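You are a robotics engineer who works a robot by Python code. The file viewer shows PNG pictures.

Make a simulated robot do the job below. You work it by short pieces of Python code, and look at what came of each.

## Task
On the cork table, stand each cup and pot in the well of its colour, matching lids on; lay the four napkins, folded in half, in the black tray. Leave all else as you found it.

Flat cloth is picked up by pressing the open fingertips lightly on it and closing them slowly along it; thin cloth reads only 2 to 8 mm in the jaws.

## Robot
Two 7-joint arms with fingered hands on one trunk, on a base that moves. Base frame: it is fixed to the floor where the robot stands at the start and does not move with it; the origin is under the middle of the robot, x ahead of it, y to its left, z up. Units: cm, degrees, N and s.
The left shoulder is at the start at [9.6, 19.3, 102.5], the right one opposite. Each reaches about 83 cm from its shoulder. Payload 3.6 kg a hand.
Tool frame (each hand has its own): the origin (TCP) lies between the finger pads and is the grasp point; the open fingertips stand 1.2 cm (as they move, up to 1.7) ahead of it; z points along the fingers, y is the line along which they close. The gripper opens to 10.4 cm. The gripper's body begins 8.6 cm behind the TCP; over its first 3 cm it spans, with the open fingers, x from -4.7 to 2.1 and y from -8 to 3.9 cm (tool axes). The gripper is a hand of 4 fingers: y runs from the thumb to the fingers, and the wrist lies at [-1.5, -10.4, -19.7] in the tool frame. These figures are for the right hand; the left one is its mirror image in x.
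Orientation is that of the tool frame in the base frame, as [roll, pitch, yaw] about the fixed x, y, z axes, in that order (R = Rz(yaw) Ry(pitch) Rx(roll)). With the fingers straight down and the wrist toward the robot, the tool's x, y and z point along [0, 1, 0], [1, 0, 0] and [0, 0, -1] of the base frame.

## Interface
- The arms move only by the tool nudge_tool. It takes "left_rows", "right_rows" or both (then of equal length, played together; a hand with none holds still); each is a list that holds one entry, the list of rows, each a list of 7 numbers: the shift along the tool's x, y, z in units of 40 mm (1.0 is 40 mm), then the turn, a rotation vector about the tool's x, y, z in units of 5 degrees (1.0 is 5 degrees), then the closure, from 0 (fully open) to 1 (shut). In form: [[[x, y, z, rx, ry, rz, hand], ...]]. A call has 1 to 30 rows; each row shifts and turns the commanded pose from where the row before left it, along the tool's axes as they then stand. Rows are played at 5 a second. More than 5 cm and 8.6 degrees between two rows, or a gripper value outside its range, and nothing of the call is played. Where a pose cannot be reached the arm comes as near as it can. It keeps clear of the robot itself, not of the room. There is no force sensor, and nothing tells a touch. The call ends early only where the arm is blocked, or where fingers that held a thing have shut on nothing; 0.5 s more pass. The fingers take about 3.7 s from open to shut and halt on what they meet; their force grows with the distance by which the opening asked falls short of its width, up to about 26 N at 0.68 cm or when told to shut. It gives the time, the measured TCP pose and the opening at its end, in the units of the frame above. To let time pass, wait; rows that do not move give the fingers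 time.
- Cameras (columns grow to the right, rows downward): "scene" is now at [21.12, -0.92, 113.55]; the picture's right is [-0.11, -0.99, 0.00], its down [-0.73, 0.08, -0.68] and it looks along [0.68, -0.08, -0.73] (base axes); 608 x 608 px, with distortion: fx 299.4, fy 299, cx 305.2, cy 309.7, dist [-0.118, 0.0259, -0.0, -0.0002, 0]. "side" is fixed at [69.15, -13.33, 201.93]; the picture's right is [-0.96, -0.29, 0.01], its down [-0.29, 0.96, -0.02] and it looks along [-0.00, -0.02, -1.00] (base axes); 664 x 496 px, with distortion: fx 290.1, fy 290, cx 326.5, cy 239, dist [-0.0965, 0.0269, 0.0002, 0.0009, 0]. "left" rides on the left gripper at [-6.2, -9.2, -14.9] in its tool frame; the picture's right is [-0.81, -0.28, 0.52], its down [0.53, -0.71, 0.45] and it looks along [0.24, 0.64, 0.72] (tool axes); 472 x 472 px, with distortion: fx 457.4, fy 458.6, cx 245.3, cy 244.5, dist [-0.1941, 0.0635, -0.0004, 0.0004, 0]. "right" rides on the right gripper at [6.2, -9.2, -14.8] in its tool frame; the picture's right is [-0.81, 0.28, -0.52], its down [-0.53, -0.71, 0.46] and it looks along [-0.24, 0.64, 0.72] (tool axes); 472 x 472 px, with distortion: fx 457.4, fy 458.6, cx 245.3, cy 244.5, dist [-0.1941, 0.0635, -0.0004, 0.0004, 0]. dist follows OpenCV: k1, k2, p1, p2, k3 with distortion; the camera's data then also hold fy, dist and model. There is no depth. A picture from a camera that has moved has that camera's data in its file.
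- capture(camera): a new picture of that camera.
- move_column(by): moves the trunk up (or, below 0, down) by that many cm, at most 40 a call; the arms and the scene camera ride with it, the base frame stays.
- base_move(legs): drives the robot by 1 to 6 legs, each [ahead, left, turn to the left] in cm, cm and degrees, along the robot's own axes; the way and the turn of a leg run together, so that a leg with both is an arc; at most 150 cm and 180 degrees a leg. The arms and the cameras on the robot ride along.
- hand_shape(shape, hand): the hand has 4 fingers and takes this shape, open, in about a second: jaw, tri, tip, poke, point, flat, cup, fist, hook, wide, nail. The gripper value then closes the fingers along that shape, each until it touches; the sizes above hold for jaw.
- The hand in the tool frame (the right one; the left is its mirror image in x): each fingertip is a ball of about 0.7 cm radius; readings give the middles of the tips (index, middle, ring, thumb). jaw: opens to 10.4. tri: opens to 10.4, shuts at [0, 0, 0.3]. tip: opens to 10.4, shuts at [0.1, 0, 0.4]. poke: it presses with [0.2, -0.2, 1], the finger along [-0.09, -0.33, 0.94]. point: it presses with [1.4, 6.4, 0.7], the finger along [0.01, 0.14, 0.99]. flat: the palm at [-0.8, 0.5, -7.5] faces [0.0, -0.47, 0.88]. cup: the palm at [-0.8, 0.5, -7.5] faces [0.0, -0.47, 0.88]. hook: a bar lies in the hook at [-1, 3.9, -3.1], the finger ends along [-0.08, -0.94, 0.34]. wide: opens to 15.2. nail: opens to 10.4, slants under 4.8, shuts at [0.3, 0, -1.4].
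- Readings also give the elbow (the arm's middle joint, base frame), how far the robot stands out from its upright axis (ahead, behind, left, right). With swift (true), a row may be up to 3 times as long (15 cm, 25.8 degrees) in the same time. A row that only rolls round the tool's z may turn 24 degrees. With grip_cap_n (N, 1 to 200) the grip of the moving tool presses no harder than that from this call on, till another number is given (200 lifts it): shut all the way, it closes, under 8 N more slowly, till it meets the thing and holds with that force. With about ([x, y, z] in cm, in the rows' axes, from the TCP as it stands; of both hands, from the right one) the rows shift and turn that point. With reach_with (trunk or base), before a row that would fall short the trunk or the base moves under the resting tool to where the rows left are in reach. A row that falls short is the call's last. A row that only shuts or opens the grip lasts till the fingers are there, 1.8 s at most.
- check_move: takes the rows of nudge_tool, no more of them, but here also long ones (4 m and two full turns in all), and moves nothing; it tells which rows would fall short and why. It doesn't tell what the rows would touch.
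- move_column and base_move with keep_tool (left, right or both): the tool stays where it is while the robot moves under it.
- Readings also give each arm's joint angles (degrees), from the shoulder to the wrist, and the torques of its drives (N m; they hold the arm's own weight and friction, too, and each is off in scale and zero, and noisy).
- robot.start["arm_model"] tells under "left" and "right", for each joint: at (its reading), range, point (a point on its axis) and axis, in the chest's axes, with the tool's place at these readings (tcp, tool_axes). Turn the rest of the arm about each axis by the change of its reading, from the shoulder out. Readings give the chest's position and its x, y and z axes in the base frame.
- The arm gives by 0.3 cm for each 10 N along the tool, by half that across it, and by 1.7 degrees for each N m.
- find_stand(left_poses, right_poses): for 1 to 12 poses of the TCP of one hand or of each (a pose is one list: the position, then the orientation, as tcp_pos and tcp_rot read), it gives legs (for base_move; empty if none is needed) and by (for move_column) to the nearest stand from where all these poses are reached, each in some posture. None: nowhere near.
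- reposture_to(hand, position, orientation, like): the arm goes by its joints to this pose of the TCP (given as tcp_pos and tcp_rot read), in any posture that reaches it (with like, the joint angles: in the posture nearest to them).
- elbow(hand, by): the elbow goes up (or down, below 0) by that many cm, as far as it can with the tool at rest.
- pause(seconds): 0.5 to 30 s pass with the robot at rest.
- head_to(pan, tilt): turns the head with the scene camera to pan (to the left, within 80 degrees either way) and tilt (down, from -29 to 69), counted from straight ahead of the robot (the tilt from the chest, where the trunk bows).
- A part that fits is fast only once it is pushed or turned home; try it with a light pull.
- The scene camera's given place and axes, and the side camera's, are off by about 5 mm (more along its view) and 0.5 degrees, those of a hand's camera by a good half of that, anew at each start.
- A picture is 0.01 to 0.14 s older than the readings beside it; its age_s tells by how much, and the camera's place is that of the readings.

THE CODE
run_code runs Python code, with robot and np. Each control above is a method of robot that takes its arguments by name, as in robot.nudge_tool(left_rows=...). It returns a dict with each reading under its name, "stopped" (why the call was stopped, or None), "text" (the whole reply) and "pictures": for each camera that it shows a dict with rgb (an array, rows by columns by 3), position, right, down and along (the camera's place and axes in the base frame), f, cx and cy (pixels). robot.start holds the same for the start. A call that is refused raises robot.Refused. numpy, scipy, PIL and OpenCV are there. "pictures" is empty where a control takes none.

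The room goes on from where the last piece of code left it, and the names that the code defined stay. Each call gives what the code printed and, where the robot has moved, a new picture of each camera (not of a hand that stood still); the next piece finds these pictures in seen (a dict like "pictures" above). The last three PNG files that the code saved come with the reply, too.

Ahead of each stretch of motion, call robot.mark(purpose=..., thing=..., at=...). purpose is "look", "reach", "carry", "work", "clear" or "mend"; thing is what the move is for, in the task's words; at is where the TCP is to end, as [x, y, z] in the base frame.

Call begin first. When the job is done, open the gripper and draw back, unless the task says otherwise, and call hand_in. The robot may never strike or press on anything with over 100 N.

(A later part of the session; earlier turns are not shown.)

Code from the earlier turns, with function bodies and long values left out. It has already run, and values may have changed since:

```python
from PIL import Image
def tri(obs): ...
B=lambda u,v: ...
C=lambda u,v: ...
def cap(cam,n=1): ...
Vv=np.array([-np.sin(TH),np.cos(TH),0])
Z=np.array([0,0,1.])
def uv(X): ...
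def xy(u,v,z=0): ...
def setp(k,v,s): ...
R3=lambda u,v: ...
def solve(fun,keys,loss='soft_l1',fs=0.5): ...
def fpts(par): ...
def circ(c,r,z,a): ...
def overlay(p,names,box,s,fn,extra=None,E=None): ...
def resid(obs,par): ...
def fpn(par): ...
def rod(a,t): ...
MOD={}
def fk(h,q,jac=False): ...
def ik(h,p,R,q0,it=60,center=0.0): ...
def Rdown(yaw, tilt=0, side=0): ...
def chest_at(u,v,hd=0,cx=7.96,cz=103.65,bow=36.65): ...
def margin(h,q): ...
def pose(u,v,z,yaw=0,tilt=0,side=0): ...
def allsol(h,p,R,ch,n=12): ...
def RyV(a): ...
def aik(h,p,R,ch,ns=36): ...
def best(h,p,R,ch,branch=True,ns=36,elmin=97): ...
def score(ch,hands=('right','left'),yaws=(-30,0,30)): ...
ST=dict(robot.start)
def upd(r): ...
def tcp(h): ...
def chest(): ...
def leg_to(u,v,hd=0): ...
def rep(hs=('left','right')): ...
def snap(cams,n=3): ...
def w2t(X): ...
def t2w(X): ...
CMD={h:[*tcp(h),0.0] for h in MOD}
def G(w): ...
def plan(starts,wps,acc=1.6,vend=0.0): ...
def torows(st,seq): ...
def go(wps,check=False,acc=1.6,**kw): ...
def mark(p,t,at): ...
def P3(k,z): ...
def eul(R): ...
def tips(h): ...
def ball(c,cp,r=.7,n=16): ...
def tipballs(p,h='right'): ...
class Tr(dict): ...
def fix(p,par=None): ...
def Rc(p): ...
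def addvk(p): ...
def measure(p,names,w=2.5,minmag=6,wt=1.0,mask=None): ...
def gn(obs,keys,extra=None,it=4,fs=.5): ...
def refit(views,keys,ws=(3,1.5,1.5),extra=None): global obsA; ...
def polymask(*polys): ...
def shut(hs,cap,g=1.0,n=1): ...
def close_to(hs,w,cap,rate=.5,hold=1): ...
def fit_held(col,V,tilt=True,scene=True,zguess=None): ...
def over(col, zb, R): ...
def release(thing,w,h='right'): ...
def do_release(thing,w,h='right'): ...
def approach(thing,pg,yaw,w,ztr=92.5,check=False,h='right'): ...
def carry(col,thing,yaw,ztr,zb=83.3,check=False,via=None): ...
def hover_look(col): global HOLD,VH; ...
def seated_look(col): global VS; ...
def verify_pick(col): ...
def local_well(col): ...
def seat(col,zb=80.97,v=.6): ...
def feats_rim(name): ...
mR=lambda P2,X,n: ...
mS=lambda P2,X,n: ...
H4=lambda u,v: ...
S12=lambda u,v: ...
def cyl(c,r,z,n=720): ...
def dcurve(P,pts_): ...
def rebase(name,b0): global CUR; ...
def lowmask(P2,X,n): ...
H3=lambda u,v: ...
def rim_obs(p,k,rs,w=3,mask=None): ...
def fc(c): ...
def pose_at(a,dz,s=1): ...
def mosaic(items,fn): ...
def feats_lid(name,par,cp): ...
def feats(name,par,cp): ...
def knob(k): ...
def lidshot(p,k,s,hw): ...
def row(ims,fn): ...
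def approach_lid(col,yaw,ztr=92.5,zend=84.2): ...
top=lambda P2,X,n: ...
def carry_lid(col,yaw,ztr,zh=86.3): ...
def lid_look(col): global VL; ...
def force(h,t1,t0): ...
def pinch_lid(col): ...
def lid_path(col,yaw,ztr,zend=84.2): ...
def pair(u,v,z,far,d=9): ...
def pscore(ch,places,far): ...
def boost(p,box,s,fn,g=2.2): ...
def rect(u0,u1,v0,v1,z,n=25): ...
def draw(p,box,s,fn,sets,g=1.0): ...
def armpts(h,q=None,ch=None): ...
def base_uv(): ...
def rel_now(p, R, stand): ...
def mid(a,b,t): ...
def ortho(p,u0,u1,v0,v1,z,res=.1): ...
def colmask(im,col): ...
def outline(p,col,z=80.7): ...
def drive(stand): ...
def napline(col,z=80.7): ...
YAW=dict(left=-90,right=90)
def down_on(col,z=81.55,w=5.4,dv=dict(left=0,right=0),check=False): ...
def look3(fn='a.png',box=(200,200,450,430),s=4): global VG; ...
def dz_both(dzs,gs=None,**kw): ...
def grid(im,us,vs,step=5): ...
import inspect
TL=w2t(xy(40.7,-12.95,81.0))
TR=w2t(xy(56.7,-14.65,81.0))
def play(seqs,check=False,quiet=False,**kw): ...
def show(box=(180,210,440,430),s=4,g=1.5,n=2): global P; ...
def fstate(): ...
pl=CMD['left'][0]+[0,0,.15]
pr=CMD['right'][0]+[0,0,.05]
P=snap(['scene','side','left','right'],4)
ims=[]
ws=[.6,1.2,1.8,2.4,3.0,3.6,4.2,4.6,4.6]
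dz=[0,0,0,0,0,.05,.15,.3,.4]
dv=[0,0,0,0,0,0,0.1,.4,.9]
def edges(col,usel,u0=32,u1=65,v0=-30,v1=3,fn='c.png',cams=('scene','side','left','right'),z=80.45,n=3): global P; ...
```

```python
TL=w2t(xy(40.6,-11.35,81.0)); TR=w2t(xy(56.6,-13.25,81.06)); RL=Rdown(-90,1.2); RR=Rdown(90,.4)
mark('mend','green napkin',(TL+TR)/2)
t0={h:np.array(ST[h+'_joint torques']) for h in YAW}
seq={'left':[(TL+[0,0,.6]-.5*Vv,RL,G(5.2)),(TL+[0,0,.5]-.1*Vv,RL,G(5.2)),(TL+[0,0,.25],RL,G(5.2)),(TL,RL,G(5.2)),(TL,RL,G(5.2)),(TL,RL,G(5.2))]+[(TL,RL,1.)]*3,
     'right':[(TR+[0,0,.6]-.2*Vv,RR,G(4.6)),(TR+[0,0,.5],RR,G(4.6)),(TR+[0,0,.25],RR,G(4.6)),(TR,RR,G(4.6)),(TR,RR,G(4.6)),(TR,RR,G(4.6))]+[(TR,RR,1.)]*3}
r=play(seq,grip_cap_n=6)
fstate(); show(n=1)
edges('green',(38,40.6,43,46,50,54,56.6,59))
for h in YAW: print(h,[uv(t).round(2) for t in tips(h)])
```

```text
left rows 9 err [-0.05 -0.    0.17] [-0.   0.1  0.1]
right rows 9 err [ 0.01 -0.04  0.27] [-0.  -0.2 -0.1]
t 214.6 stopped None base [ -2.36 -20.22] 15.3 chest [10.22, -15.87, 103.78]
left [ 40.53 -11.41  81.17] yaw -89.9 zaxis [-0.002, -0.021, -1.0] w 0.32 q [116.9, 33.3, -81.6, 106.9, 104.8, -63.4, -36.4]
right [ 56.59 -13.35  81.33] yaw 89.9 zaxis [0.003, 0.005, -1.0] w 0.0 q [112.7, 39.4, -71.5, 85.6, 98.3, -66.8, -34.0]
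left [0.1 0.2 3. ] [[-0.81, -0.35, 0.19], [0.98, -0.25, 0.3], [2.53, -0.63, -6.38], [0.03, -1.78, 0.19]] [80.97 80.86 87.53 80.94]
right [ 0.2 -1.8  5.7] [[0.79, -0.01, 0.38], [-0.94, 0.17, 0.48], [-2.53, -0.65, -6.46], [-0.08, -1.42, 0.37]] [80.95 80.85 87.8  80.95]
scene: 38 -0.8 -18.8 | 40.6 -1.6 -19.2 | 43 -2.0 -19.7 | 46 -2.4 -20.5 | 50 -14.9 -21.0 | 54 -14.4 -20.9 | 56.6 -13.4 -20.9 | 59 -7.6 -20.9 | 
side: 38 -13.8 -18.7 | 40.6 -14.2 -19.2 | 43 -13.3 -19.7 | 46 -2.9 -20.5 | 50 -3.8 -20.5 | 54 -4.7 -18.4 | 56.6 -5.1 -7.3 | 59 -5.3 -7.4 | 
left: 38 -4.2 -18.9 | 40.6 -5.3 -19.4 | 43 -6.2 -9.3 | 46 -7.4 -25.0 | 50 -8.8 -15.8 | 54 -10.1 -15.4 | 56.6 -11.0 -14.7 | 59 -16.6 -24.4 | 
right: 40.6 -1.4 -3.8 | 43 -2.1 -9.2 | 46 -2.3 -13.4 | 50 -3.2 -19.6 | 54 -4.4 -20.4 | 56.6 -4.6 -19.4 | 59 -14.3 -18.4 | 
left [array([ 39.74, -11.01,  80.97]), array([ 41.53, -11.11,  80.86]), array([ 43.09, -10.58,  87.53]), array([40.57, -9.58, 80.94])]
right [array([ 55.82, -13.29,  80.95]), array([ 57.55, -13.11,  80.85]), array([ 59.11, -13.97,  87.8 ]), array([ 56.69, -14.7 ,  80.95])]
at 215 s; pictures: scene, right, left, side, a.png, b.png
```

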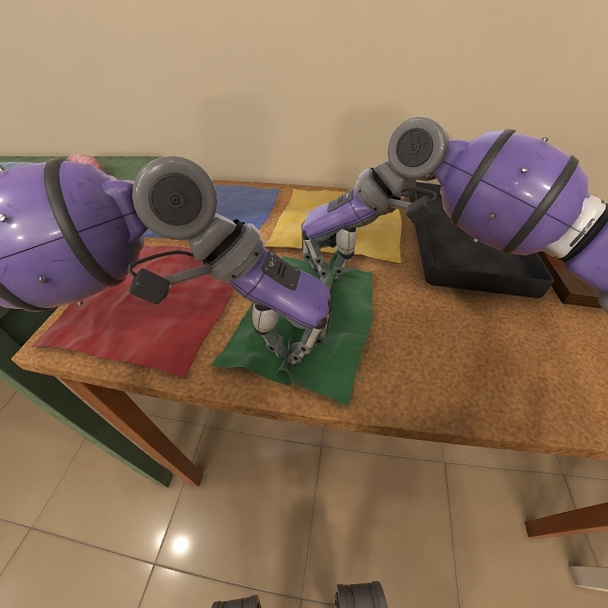

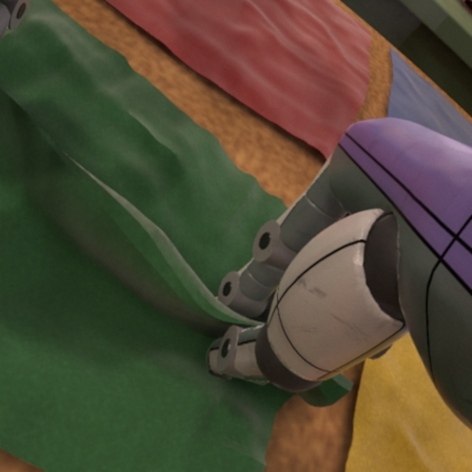

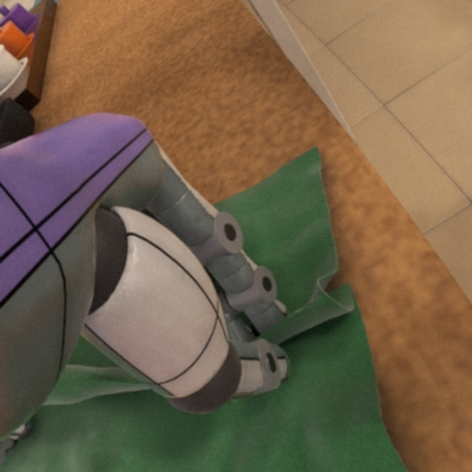

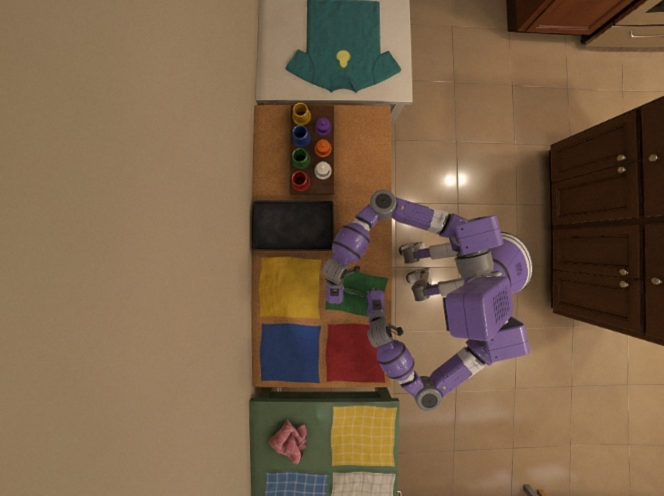

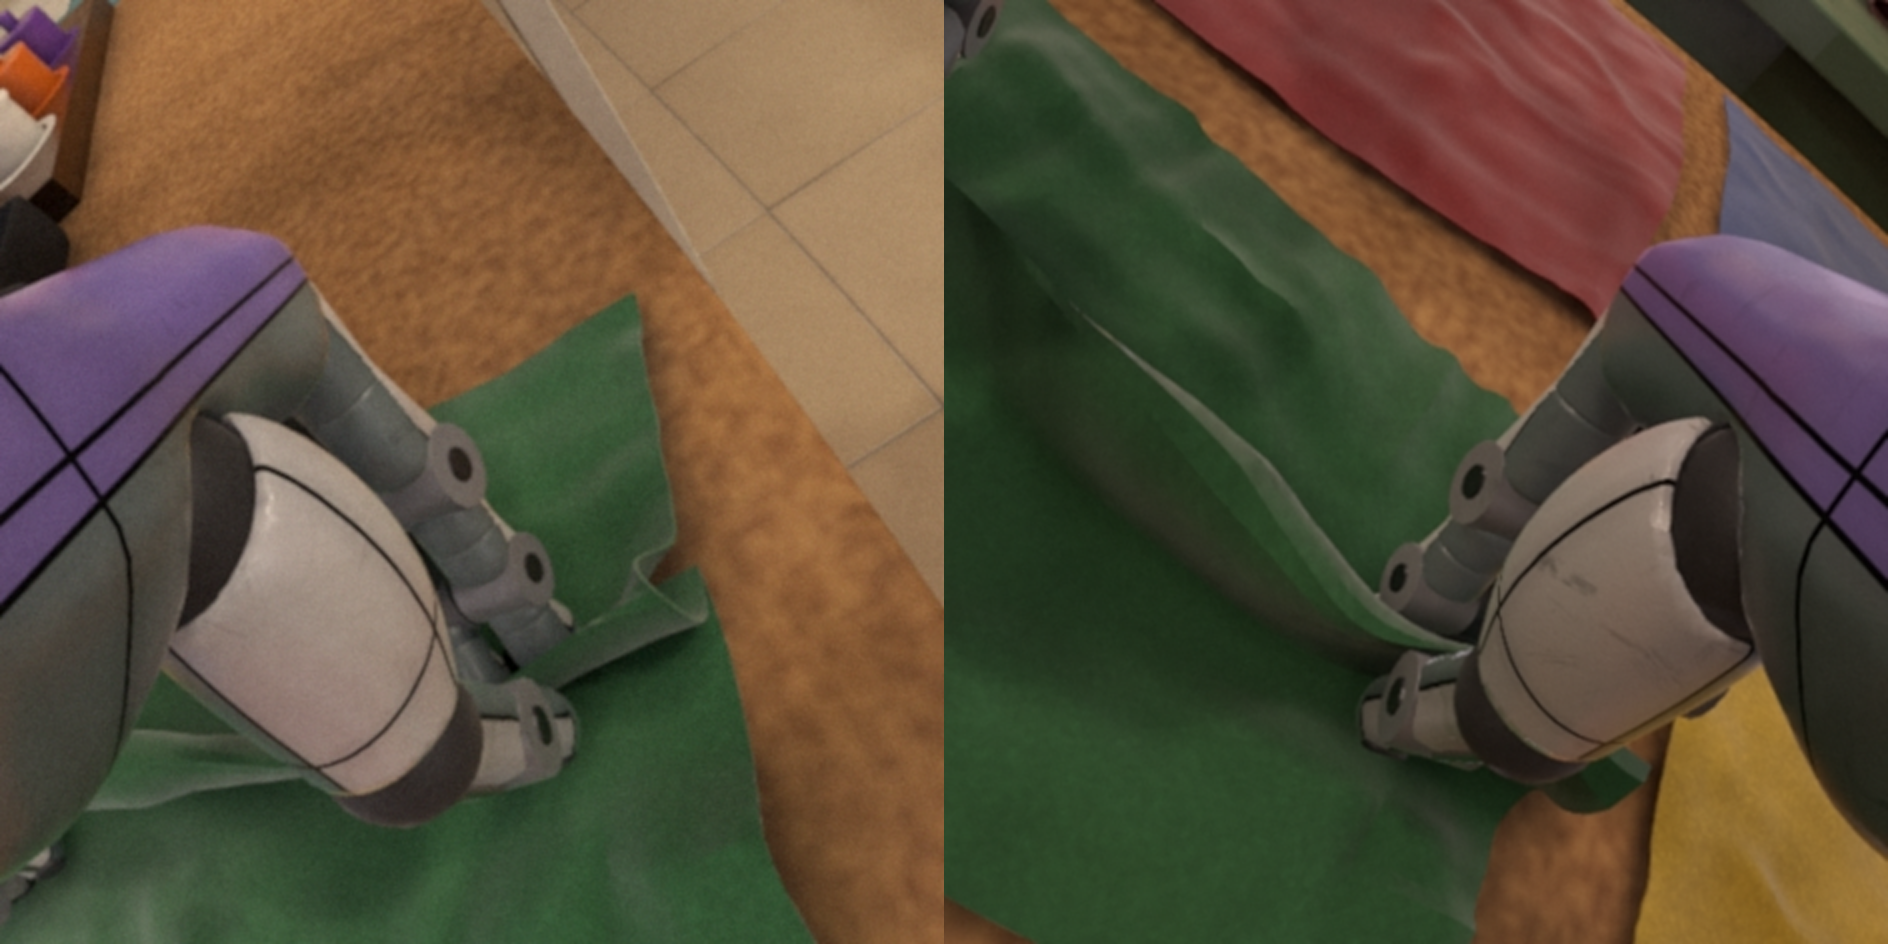

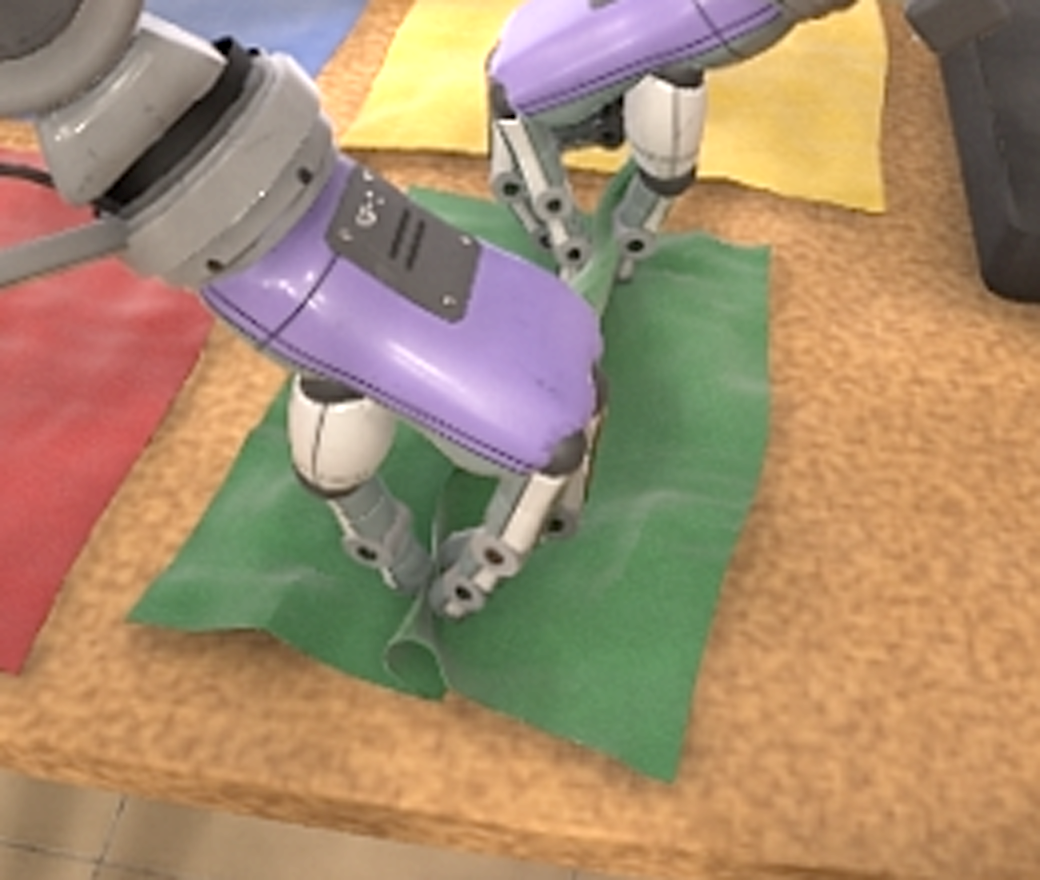

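```python
TRAYST=(18.5,-41,15)
b=base_uv(); print(b)
cu_,cv_=b[0]+74.7-TRAYST[0], b[1]+(-28.5-TRAYST[1])
def two(u,v,z,d,dy=dict(left=0,right=0),tl=dict(left=0,right=0),g=None):
    return {'left':(w2t(xy(u-d,v+dy['left'],z)),Rdown(-90,tl['left']),g),'right':(w2t(xy(u+d,v+dy['right'],z)),Rdown(90,tl['right']),g)}
OFF=dict(left=-.5,right=.3)
wps=[dict(left=(CMD['left'][0]+[0,0,2.0],None,None),right=(CMD['right'][0]+[0,0,2.0],None,None),v=.8,b=.5),
     dict(**two(48.9,-11.8,89,8.2,OFF),v=1.6,b=2),
     dict(**two(cu_,cv_,93.0,8.2,OFF),v=1.6)]
go(wps,check=True)
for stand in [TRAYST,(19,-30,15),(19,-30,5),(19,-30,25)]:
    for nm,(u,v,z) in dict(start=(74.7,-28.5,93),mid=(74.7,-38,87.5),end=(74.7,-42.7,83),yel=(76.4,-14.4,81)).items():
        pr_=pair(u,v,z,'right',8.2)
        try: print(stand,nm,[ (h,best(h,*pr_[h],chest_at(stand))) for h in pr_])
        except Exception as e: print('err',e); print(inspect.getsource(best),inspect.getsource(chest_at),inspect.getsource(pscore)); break
```

```text
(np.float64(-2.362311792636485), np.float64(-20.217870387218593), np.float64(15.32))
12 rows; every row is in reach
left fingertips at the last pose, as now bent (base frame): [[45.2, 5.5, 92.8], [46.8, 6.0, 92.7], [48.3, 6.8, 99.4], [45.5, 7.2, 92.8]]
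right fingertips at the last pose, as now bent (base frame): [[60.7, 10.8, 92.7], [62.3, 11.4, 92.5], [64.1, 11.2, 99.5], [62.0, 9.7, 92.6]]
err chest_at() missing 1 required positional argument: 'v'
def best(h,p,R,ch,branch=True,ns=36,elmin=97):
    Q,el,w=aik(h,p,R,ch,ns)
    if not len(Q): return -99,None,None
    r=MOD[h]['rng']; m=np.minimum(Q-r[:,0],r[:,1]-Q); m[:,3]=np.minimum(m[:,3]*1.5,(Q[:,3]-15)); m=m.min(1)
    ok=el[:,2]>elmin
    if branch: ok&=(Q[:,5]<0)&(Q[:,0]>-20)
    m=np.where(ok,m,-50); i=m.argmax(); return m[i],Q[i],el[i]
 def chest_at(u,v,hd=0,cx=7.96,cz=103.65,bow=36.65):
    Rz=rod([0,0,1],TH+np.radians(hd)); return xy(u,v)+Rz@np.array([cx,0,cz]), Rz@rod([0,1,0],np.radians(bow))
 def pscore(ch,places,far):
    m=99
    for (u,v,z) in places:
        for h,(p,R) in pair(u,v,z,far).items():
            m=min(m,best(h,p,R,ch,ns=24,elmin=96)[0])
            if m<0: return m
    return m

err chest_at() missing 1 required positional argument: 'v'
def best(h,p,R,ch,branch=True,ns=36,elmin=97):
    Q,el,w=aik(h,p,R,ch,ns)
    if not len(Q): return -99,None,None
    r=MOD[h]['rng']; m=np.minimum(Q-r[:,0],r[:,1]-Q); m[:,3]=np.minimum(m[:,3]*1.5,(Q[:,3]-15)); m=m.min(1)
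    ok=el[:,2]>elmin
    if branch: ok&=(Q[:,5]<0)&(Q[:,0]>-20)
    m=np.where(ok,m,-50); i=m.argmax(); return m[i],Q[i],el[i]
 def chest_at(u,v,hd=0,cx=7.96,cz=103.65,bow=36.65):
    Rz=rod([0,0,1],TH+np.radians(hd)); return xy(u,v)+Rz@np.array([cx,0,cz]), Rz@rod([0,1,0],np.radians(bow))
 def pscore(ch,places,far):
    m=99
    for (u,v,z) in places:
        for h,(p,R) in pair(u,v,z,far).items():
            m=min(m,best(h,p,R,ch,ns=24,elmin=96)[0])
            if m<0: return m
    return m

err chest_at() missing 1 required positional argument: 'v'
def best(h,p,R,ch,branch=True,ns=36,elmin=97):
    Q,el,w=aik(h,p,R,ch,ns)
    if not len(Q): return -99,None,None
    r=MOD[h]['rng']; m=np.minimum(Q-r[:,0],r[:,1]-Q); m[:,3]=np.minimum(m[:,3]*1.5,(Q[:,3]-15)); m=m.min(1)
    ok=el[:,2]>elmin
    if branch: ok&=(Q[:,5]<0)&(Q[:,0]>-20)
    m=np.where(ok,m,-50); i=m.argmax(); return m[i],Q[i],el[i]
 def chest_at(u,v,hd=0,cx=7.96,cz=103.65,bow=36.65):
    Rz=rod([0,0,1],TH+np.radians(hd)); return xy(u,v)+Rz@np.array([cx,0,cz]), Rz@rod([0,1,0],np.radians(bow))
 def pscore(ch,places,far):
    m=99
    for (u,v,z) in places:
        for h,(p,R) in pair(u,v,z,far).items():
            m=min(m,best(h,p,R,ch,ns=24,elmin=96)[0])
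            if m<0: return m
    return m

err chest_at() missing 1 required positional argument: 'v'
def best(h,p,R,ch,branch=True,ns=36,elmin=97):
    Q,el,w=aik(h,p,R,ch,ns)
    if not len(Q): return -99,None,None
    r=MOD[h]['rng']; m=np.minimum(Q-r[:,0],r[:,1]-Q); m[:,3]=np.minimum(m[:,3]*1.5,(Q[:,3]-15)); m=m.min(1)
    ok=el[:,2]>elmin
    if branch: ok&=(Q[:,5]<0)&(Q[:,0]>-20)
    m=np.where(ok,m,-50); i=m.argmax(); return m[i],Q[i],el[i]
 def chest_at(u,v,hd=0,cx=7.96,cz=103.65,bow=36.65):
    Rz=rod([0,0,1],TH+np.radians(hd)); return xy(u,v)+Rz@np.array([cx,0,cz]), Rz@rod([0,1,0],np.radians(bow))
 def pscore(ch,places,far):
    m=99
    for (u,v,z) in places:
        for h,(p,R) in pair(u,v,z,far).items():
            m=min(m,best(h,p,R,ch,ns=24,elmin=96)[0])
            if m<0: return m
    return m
at 215 s; pictures: scene, side
```

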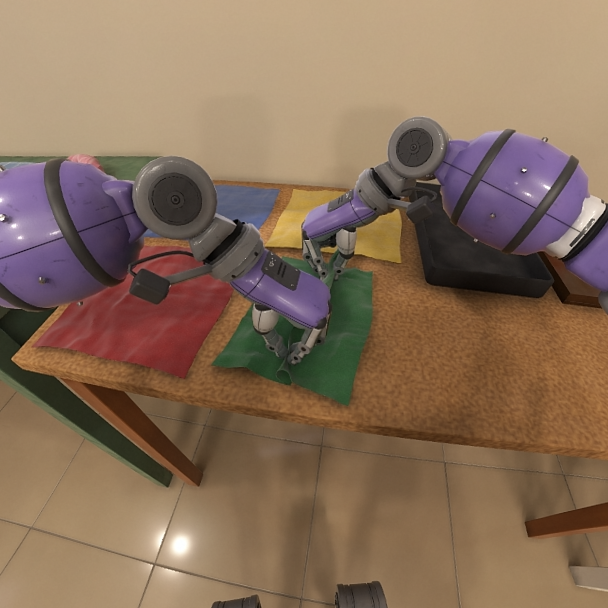

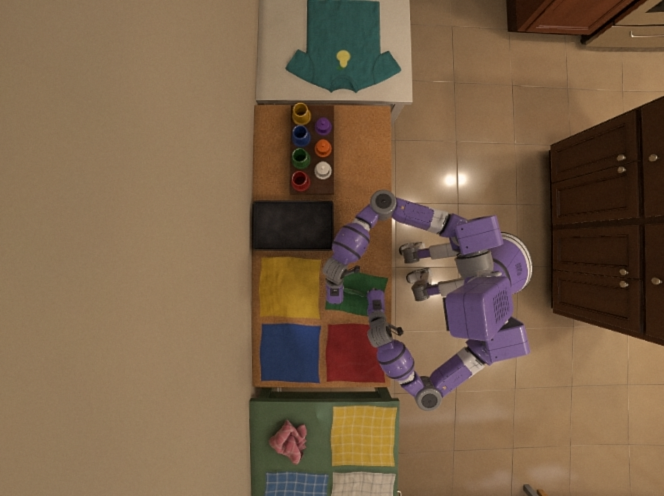

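```python
for stand in [(18.5,-44,15),TRAYST,(19,-38,15),(19,-30,15),(19,-30,5),(19,-30,25),(19,-19,15),(19,-22,15)]:
    out=[]
    for nm,(u,v,z) in dict(start=(74.7,-28.5,93),mid=(74.7,-38,87.5),end=(74.7,-42.7,83),rel=(74.7,-46,88),yel=(76.4,-14.4,81)).items():
        pr_=pair(u,v,z,'right',8.2)
        out.append(nm+' '+'/'.join('%.0f'%best(h,*pr_[h],chest_at(*stand),elmin=96)[0] for h in pr_))
    print(stand,out)
```

```text
(18.5, -44, 15) ['start 35/36', 'mid 43/43', 'end 46/40', 'rel 38/34', 'yel -99/35']
(18.5, -41, 15) ['start 37/36', 'mid 42/41', 'end 45/35', 'rel 38/30', 'yel -99/38']
(19, -38, 15) ['start 38/36', 'mid 40/38', 'end 43/31', 'rel 38/25', 'yel -99/41']
(19, -30, 15) ['start 35/38', 'mid 39/25', 'end 41/17', 'rel 34/11', 'yel 34/45']
(19, -30, 5) ['start 35/39', 'mid 38/39', 'end 40/32', 'rel 35/26', 'yel -99/45']
(19, -30, 25) ['start 36/25', 'mid 38/11', 'end 39/3', 'rel 30/-4', 'yel 50/40']
(19, -19, 15) ['start 31/22', 'mid 33/6', 'end 34/-4', 'rel 26/-14', 'yel 48/43']
(19, -22, 15) ['start 34/27', 'mid 35/11', 'end 36/2', 'rel 28/-5', 'yel 47/47']
at 215 s; pictures: none, as the robot has not moved
```

```python
for sv in (-26,-28,-30,-32):
  for hd in (6,9,12,15):
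    stand=(19,sv,hd); out=[]
    for nm,(u,v,z) in dict(start=(74.7,-28.5,93),end=(74.7,-42.7,83),rel=(74.7,-45.5,88),yel=(76.4,-14.4,81),yel2=(76.4,-14.4,92)).items():
        pr_=pair(u,v,z,'right',8.2)
        out.append(nm+' '+'/'.join('%.0f'%best(h,*pr_[h],chest_at(*stand),elmin=96)[0] for h in pr_))
    print(stand,out)
for h in YAW: print(h,MOD[h]['rng'].T)
```

```text
(19, -26, 6) ['start 34/40', 'end 38/24', 'rel 32/18', 'yel 21/48', 'yel2 14/36']
(19, -26, 9) ['start 36/41', 'end 36/19', 'rel 31/14', 'yel 29/50', 'yel2 24/38']
(19, -26, 12) ['start 33/36', 'end 37/15', 'rel 33/9', 'yel 36/47', 'yel2 32/38']
(19, -26, 15) ['start 35/33', 'end 39/10', 'rel 31/5', 'yel 41/45', 'yel2 38/36']
(19, -28, 6) ['start 34/39', 'end 40/27', 'rel 34/22', 'yel 14/46', 'yel2 1/37']
(19, -28, 9) ['start 36/40', 'end 38/23', 'rel 32/17', 'yel 25/48', 'yel2 18/36']
(19, -28, 12) ['start 35/39', 'end 38/18', 'rel 34/13', 'yel 32/47', 'yel2 27/38']
(19, -28, 15) ['start 35/36', 'end 40/14', 'rel 33/8', 'yel 38/45', 'yel2 34/36']
(19, -30, 6) ['start 35/39', 'end 40/31', 'rel 36/26', 'yel -99/45', 'yel2 -99/37']
(19, -30, 9) ['start 36/39', 'end 40/26', 'rel 33/21', 'yel 18/47', 'yel2 9/35']
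(19, -30, 12) ['start 36/41', 'end 39/22', 'rel 35/17', 'yel 27/47', 'yel2 22/37']
(19, -30, 15) ['start 35/38', 'end 41/17', 'rel 35/12', 'yel 34/45', 'yel2 30/36']
(19, -32, 6) ['start 36/40', 'end 41/34', 'rel 36/29', 'yel -99/45', 'yel2 -99/37']
(19, -32, 9) ['start 36/37', 'end 42/30', 'rel 34/25', 'yel 8/45', 'yel2 -99/35']
(19, -32, 12) ['start 38/39', 'end 39/25', 'rel 35/20', 'yel 21/47', 'yel2 14/35']
(19, -32, 15) ['start 35/41', 'end 41/21', 'rel 37/16', 'yel 29/45', 'yel2 24/36']
left [[ -66.  -23. -147.    2. -164. -115. -172.]
 [ 170.  147.  147.  144.  164.  115.  172.]]
right [[ -66.  -23. -147.    2. -164. -115. -172.]
 [ 170.  147.  147.  144.  164.  115.  172.]]
at 215 s; pictures: none, as the robot has not moved
```

```python
TRAYST=(19,-28,10)
def carrypose(d,z=93.0,v=-27.5,off=dict(left=0,right=0)):
    T=two(74.7,v,z,d,off); return {h:(*rel_now(T[h][0],T[h][1],TRAYST),None) for h in T}
CP=carrypose(8.2,off=OFF); print({h:uv(CP[h][0]).round(1) for h in CP})
wps=[dict(left=(CMD['left'][0]+[0,0,2.0],None,None),right=(CMD['right'][0]+[0,0,2.0],None,None),v=.7,b=.5),
     dict(**two(49.3,-12.3,89,8.2,dict(left=.2,right=-.3)),v=1.4,b=2),
     dict(**CP,v=1.5)]
r=go(wps,check=True)
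if 'every row is in reach' in r['text']:
    mark('carry','green napkin',(CP['left'][0]+CP['right'][0])/2)
    go(wps); fstate(); show((150,130,470,430),3,n=1)
```

```text
{'left': array([ 44.9, -15.9,  93. ]), 'right': array([ 61.2, -13.6,  93. ])}
12 rows; every row is in reach
left fingertips at the last pose, as now bent (base frame): [[46.8, -2.0, 92.8], [48.3, -1.4, 92.7], [49.7, -0.5, 99.4], [46.9, -0.3, 92.8]]
right fingertips at the last pose, as now bent (base frame): [[61.8, 4.7, 92.7], [63.3, 5.4, 92.5], [65.0, 5.4, 99.5], [63.1, 3.7, 92.6]]
left rows 12 err [ 0.04 -0.09 -0.03] [-0.   0.1 -0.2]
right rows 12 err [-0.05 -0.05  0.01] [-0.1  0.2  0. ]
t 217.5 stopped None base [ -2.36 -20.22] 15.3 chest [10.27, -15.86, 103.84]
left [ 44.95 -15.98  92.97] yaw -84.9 zaxis [-0.002, -0.0, -1.0] w 0.32 q [130.0, 20.7, -76.2, 93.4, 110.7, -71.5, -26.9]
right [ 61.11 -13.63  93.01] yaw 95.3 zaxis [-0.003, -0.0, -1.0] w 0.0 q [126.2, 29.5, -67.4, 62.4, 106.3, -84.3, -45.8]
left [-1.  -1.5 -1.4] [[-0.81, -0.35, 0.19], [0.98, -0.25, 0.3], [2.52, -0.46, -6.51], [0.03, -1.78, 0.19]] [92.78 92.67 99.48 92.78]
right [ 0.7 -0.8 -0.7] [[0.97, 0.09, 0.43], [-0.94, 0.17, 0.48], [-2.52, -0.33, -6.6], [-0.08, -1.27, 0.43]] [92.58 92.53 99.6  92.58]
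at 218 s; pictures: scene, right, left, side, a.png, b.png
```

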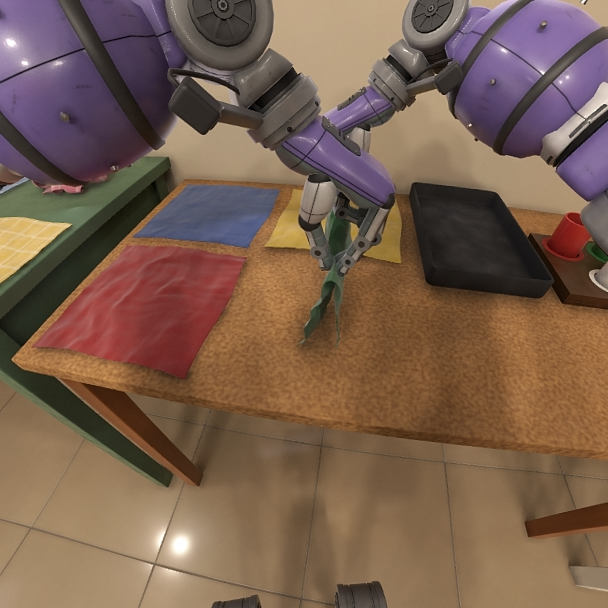

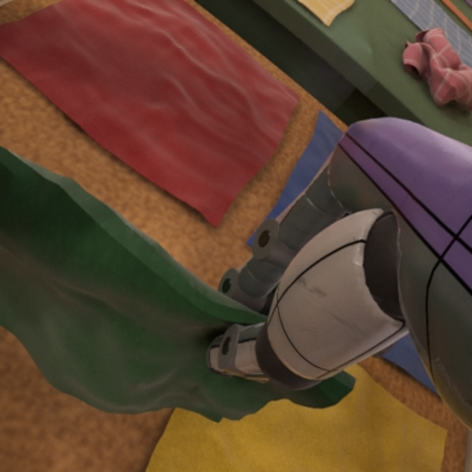

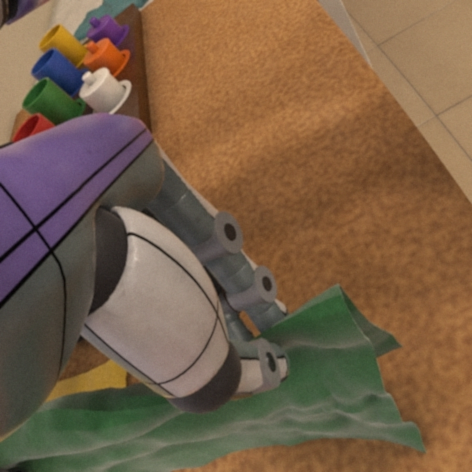

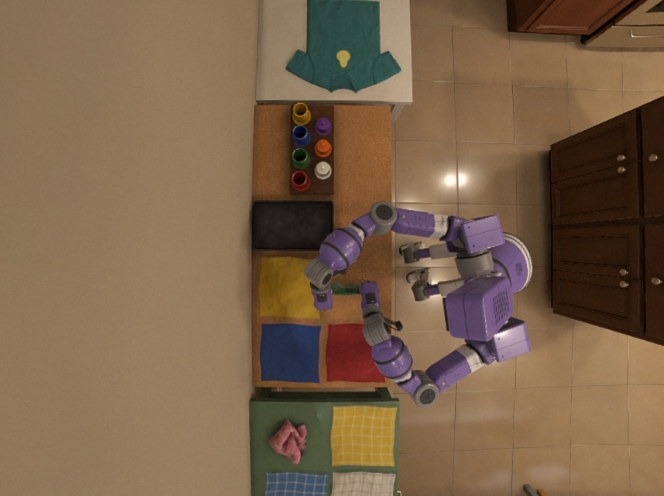

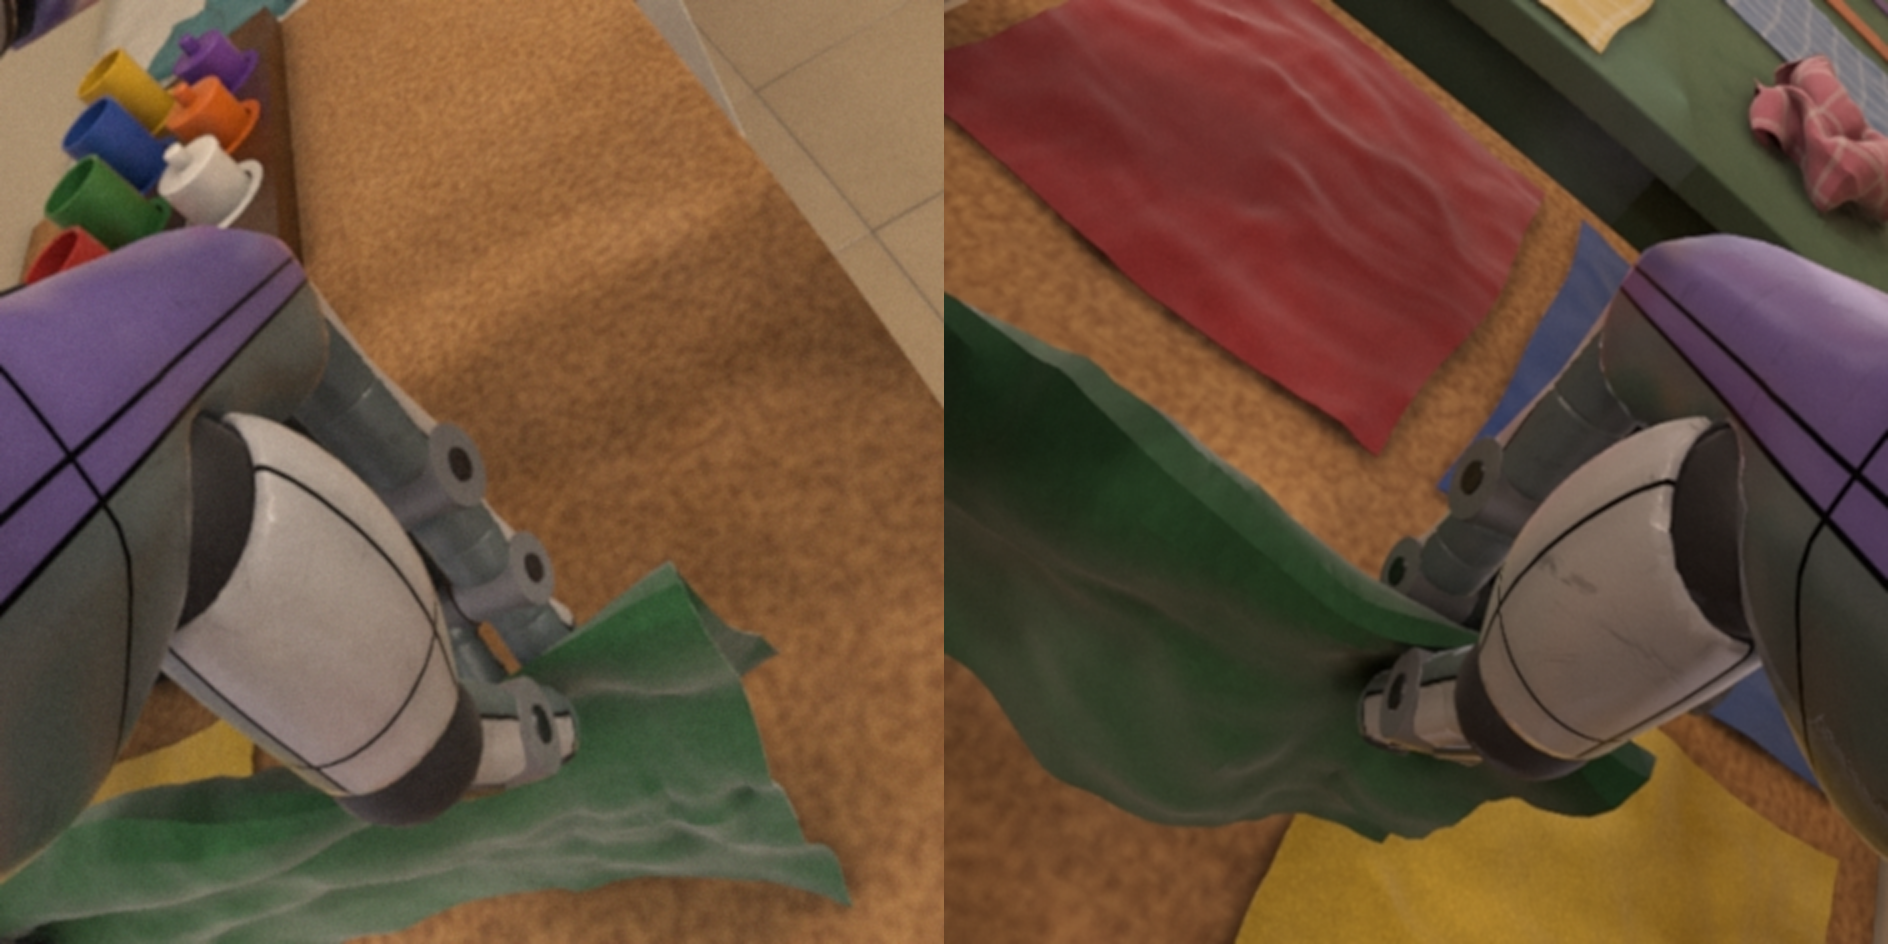

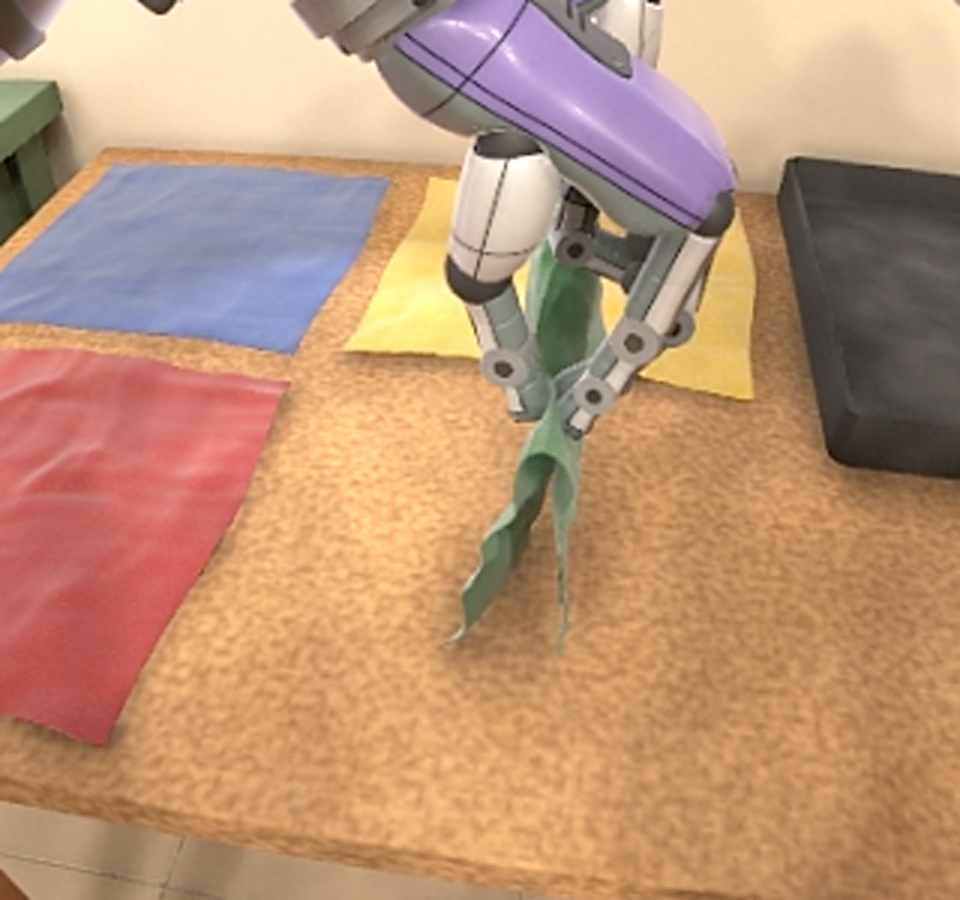

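```python
P=snap(['left','right','scene','side'],4)
for nm,a,b in [('L near',(424.7,451.5),(298.7,344)),('R near',(387.3,325.7),(336.4,347)),('fold near',(335,283),(329.7,280.4))]:
    X=tri([(fix(P['left']),a),(fix(P['scene']),b)]); print(nm,X if not isinstance(X,tuple) else (uv(X[0]).round(1),X[1:]))
boost(P['right'],(0,130,400,472),3,'a.png',2.2)
```

```text
L near (array([ 42.5, -11.1,  80.7]), ([array([-2.7, -2.6]), array([-1.4,  0.5])],))
R near (array([ 40.9, -16.7,  84.1]), ([array([9.3, 6.1]), array([ 4.2, -2.7])],))
fold near (array([ 40.9, -14.9,  94.2]), ([array([6.4, 4.2]), array([ 2.1, -1.7])],))
at 218 s; pictures: a.png
```

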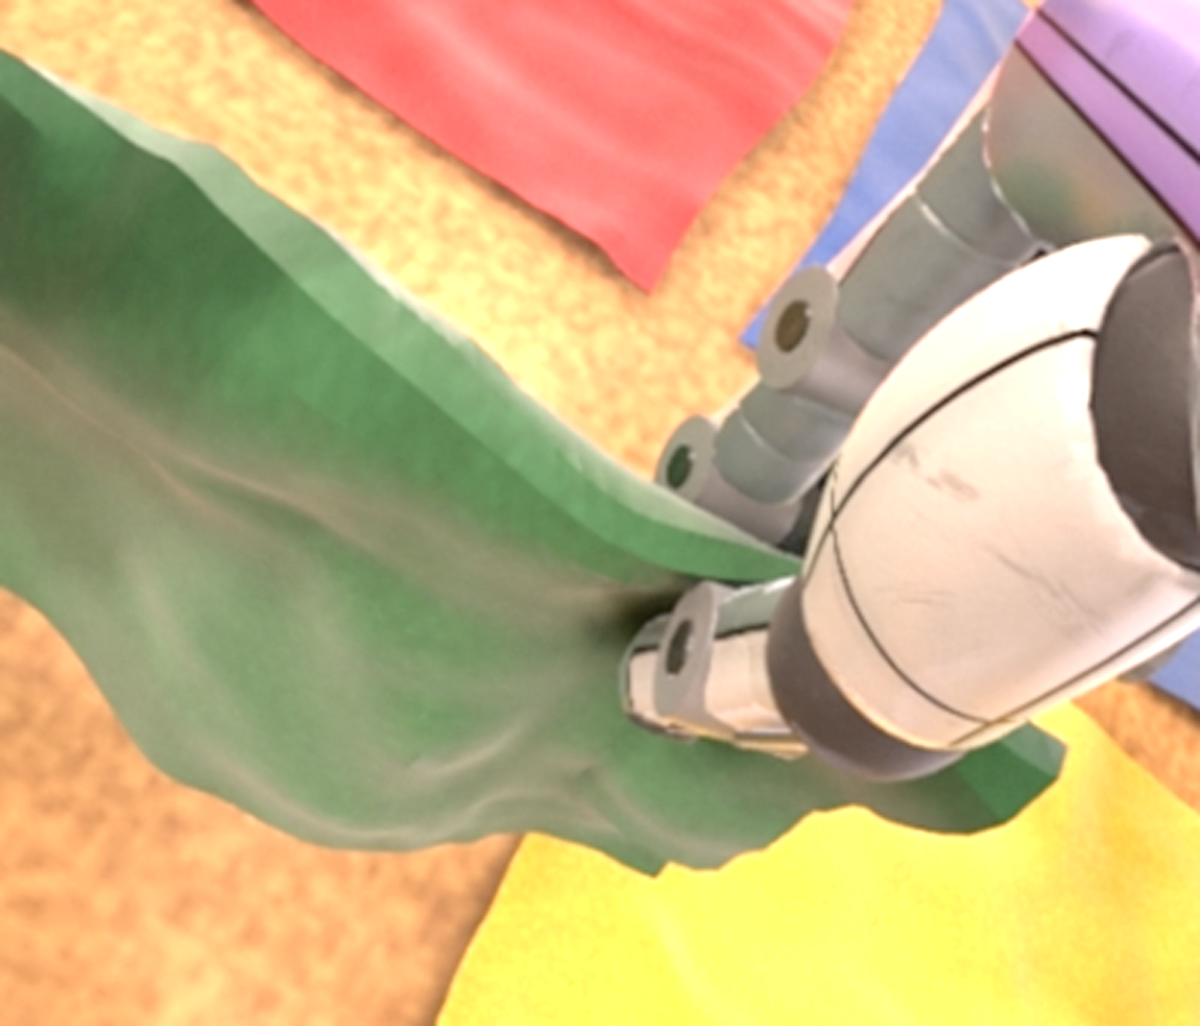

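```python
boost(P['left'],(240,240,472,472),4,'a.png',2.0)
boost(P['scene'],(270,230,380,370),7,'b.png',1.5)
im,us,vs=ortho(P['side'],32,70,-28,1,88,.05); Image.fromarray(grid((255*np.clip(im/255*1.7,0,1)**.85).astype(np.uint8),us,vs)).save('c.png')
```

```text
at 218 s; pictures: a.png, b.png, c.png
```

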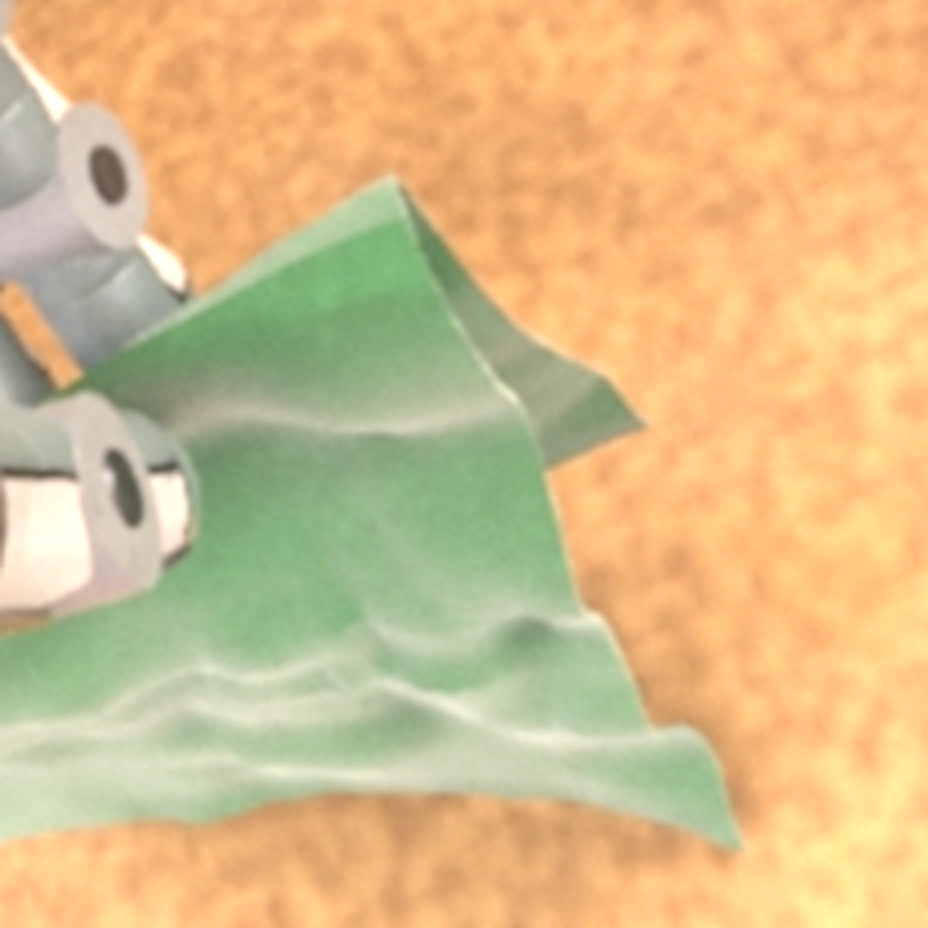

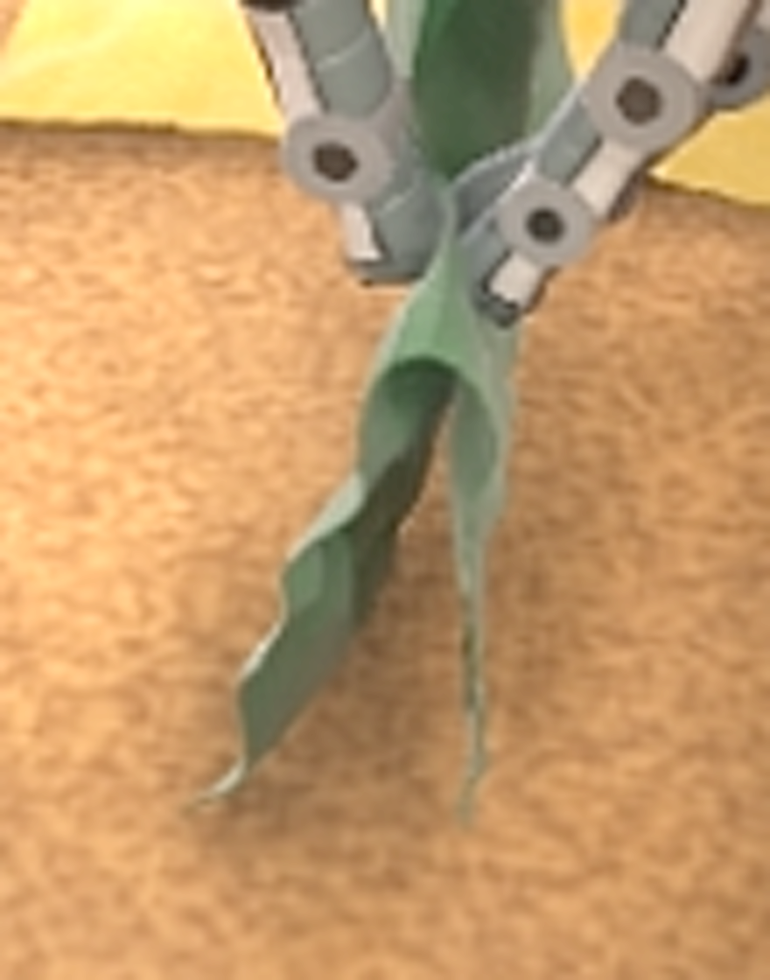

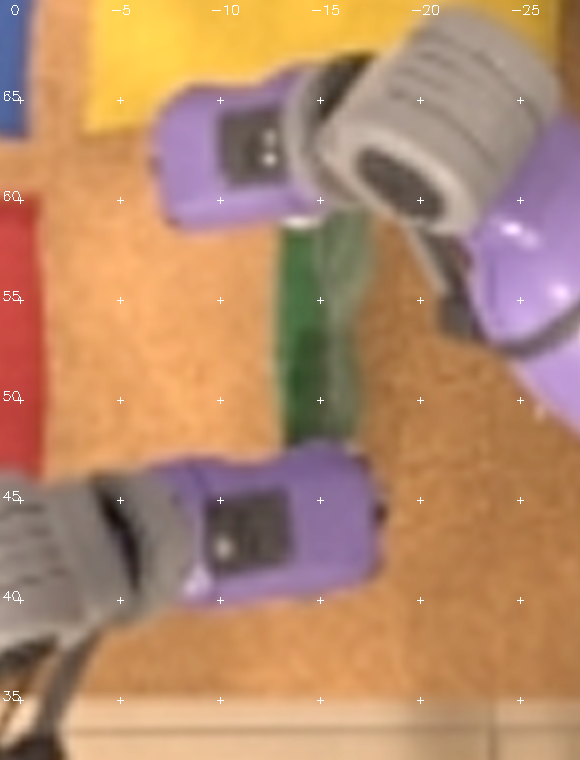

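```python
def px(box,s,x,y): return (box[0]+(x+.5)/s-.5, box[1]+(y+.5)/s-.5)
bl=(240,240);bs=(270,230)
for nm,a,b in [('L near',(740,850),(190,805)),('R near',(648,427),(466,826)),('fold near',(398,182),(425,360)),('L kink1',(590,612),(285,575)),('L kink2',(690,732),(240,685))]:
    X=tri([(fix(P['left']),px(bl,4,*a)),(fix(P['scene']),px(bs,7,*b))]); print(nm,uv(X[0]).round(1),X[1:])
for h in YAW: print(h,[uv(t).round(2) for t in tips(h)])
draw(P['scene'],(270,230,380,370),7,'b.png',[(tips('left'),(255,0,0))],1.5)
draw(P['left'],(200,200,472,472),3,'a.png',[(tips('left'),(255,0,0))],2)
```

```text
L near [ 42.5 -11.   80.7] ([array([-1. , -0.9]), array([-0.5,  0.2])],)
R near [ 41.1 -16.2  83. ] ([array([-0.2, -0.2]), array([-0.1,  0.1])],)
fold near [ 40.9 -15.   94. ] ([array([4.3, 2.9]), array([ 1.5, -1.1])],)
L kink1 [ 41.9 -12.8  88.1] ([array([-0.8, -0.7]), array([-0.4,  0.2])],)
L kink2 [ 41.9 -12.   85. ] ([array([-2.8, -2.5]), array([-1.3,  0.5])],)
left [array([ 44.14, -15.65,  92.78]), array([ 45.93, -15.58,  92.67]), array([ 47.45, -15.24,  99.48]), array([ 44.84, -14.15,  92.78])]
right [array([ 60.16, -13.57,  92.58]), array([ 62.05, -13.31,  92.53]), array([ 63.7 , -13.66,  99.6 ]), array([ 61.33, -14.82,  92.58])]
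at 218 s; pictures: b.png, a.png
```

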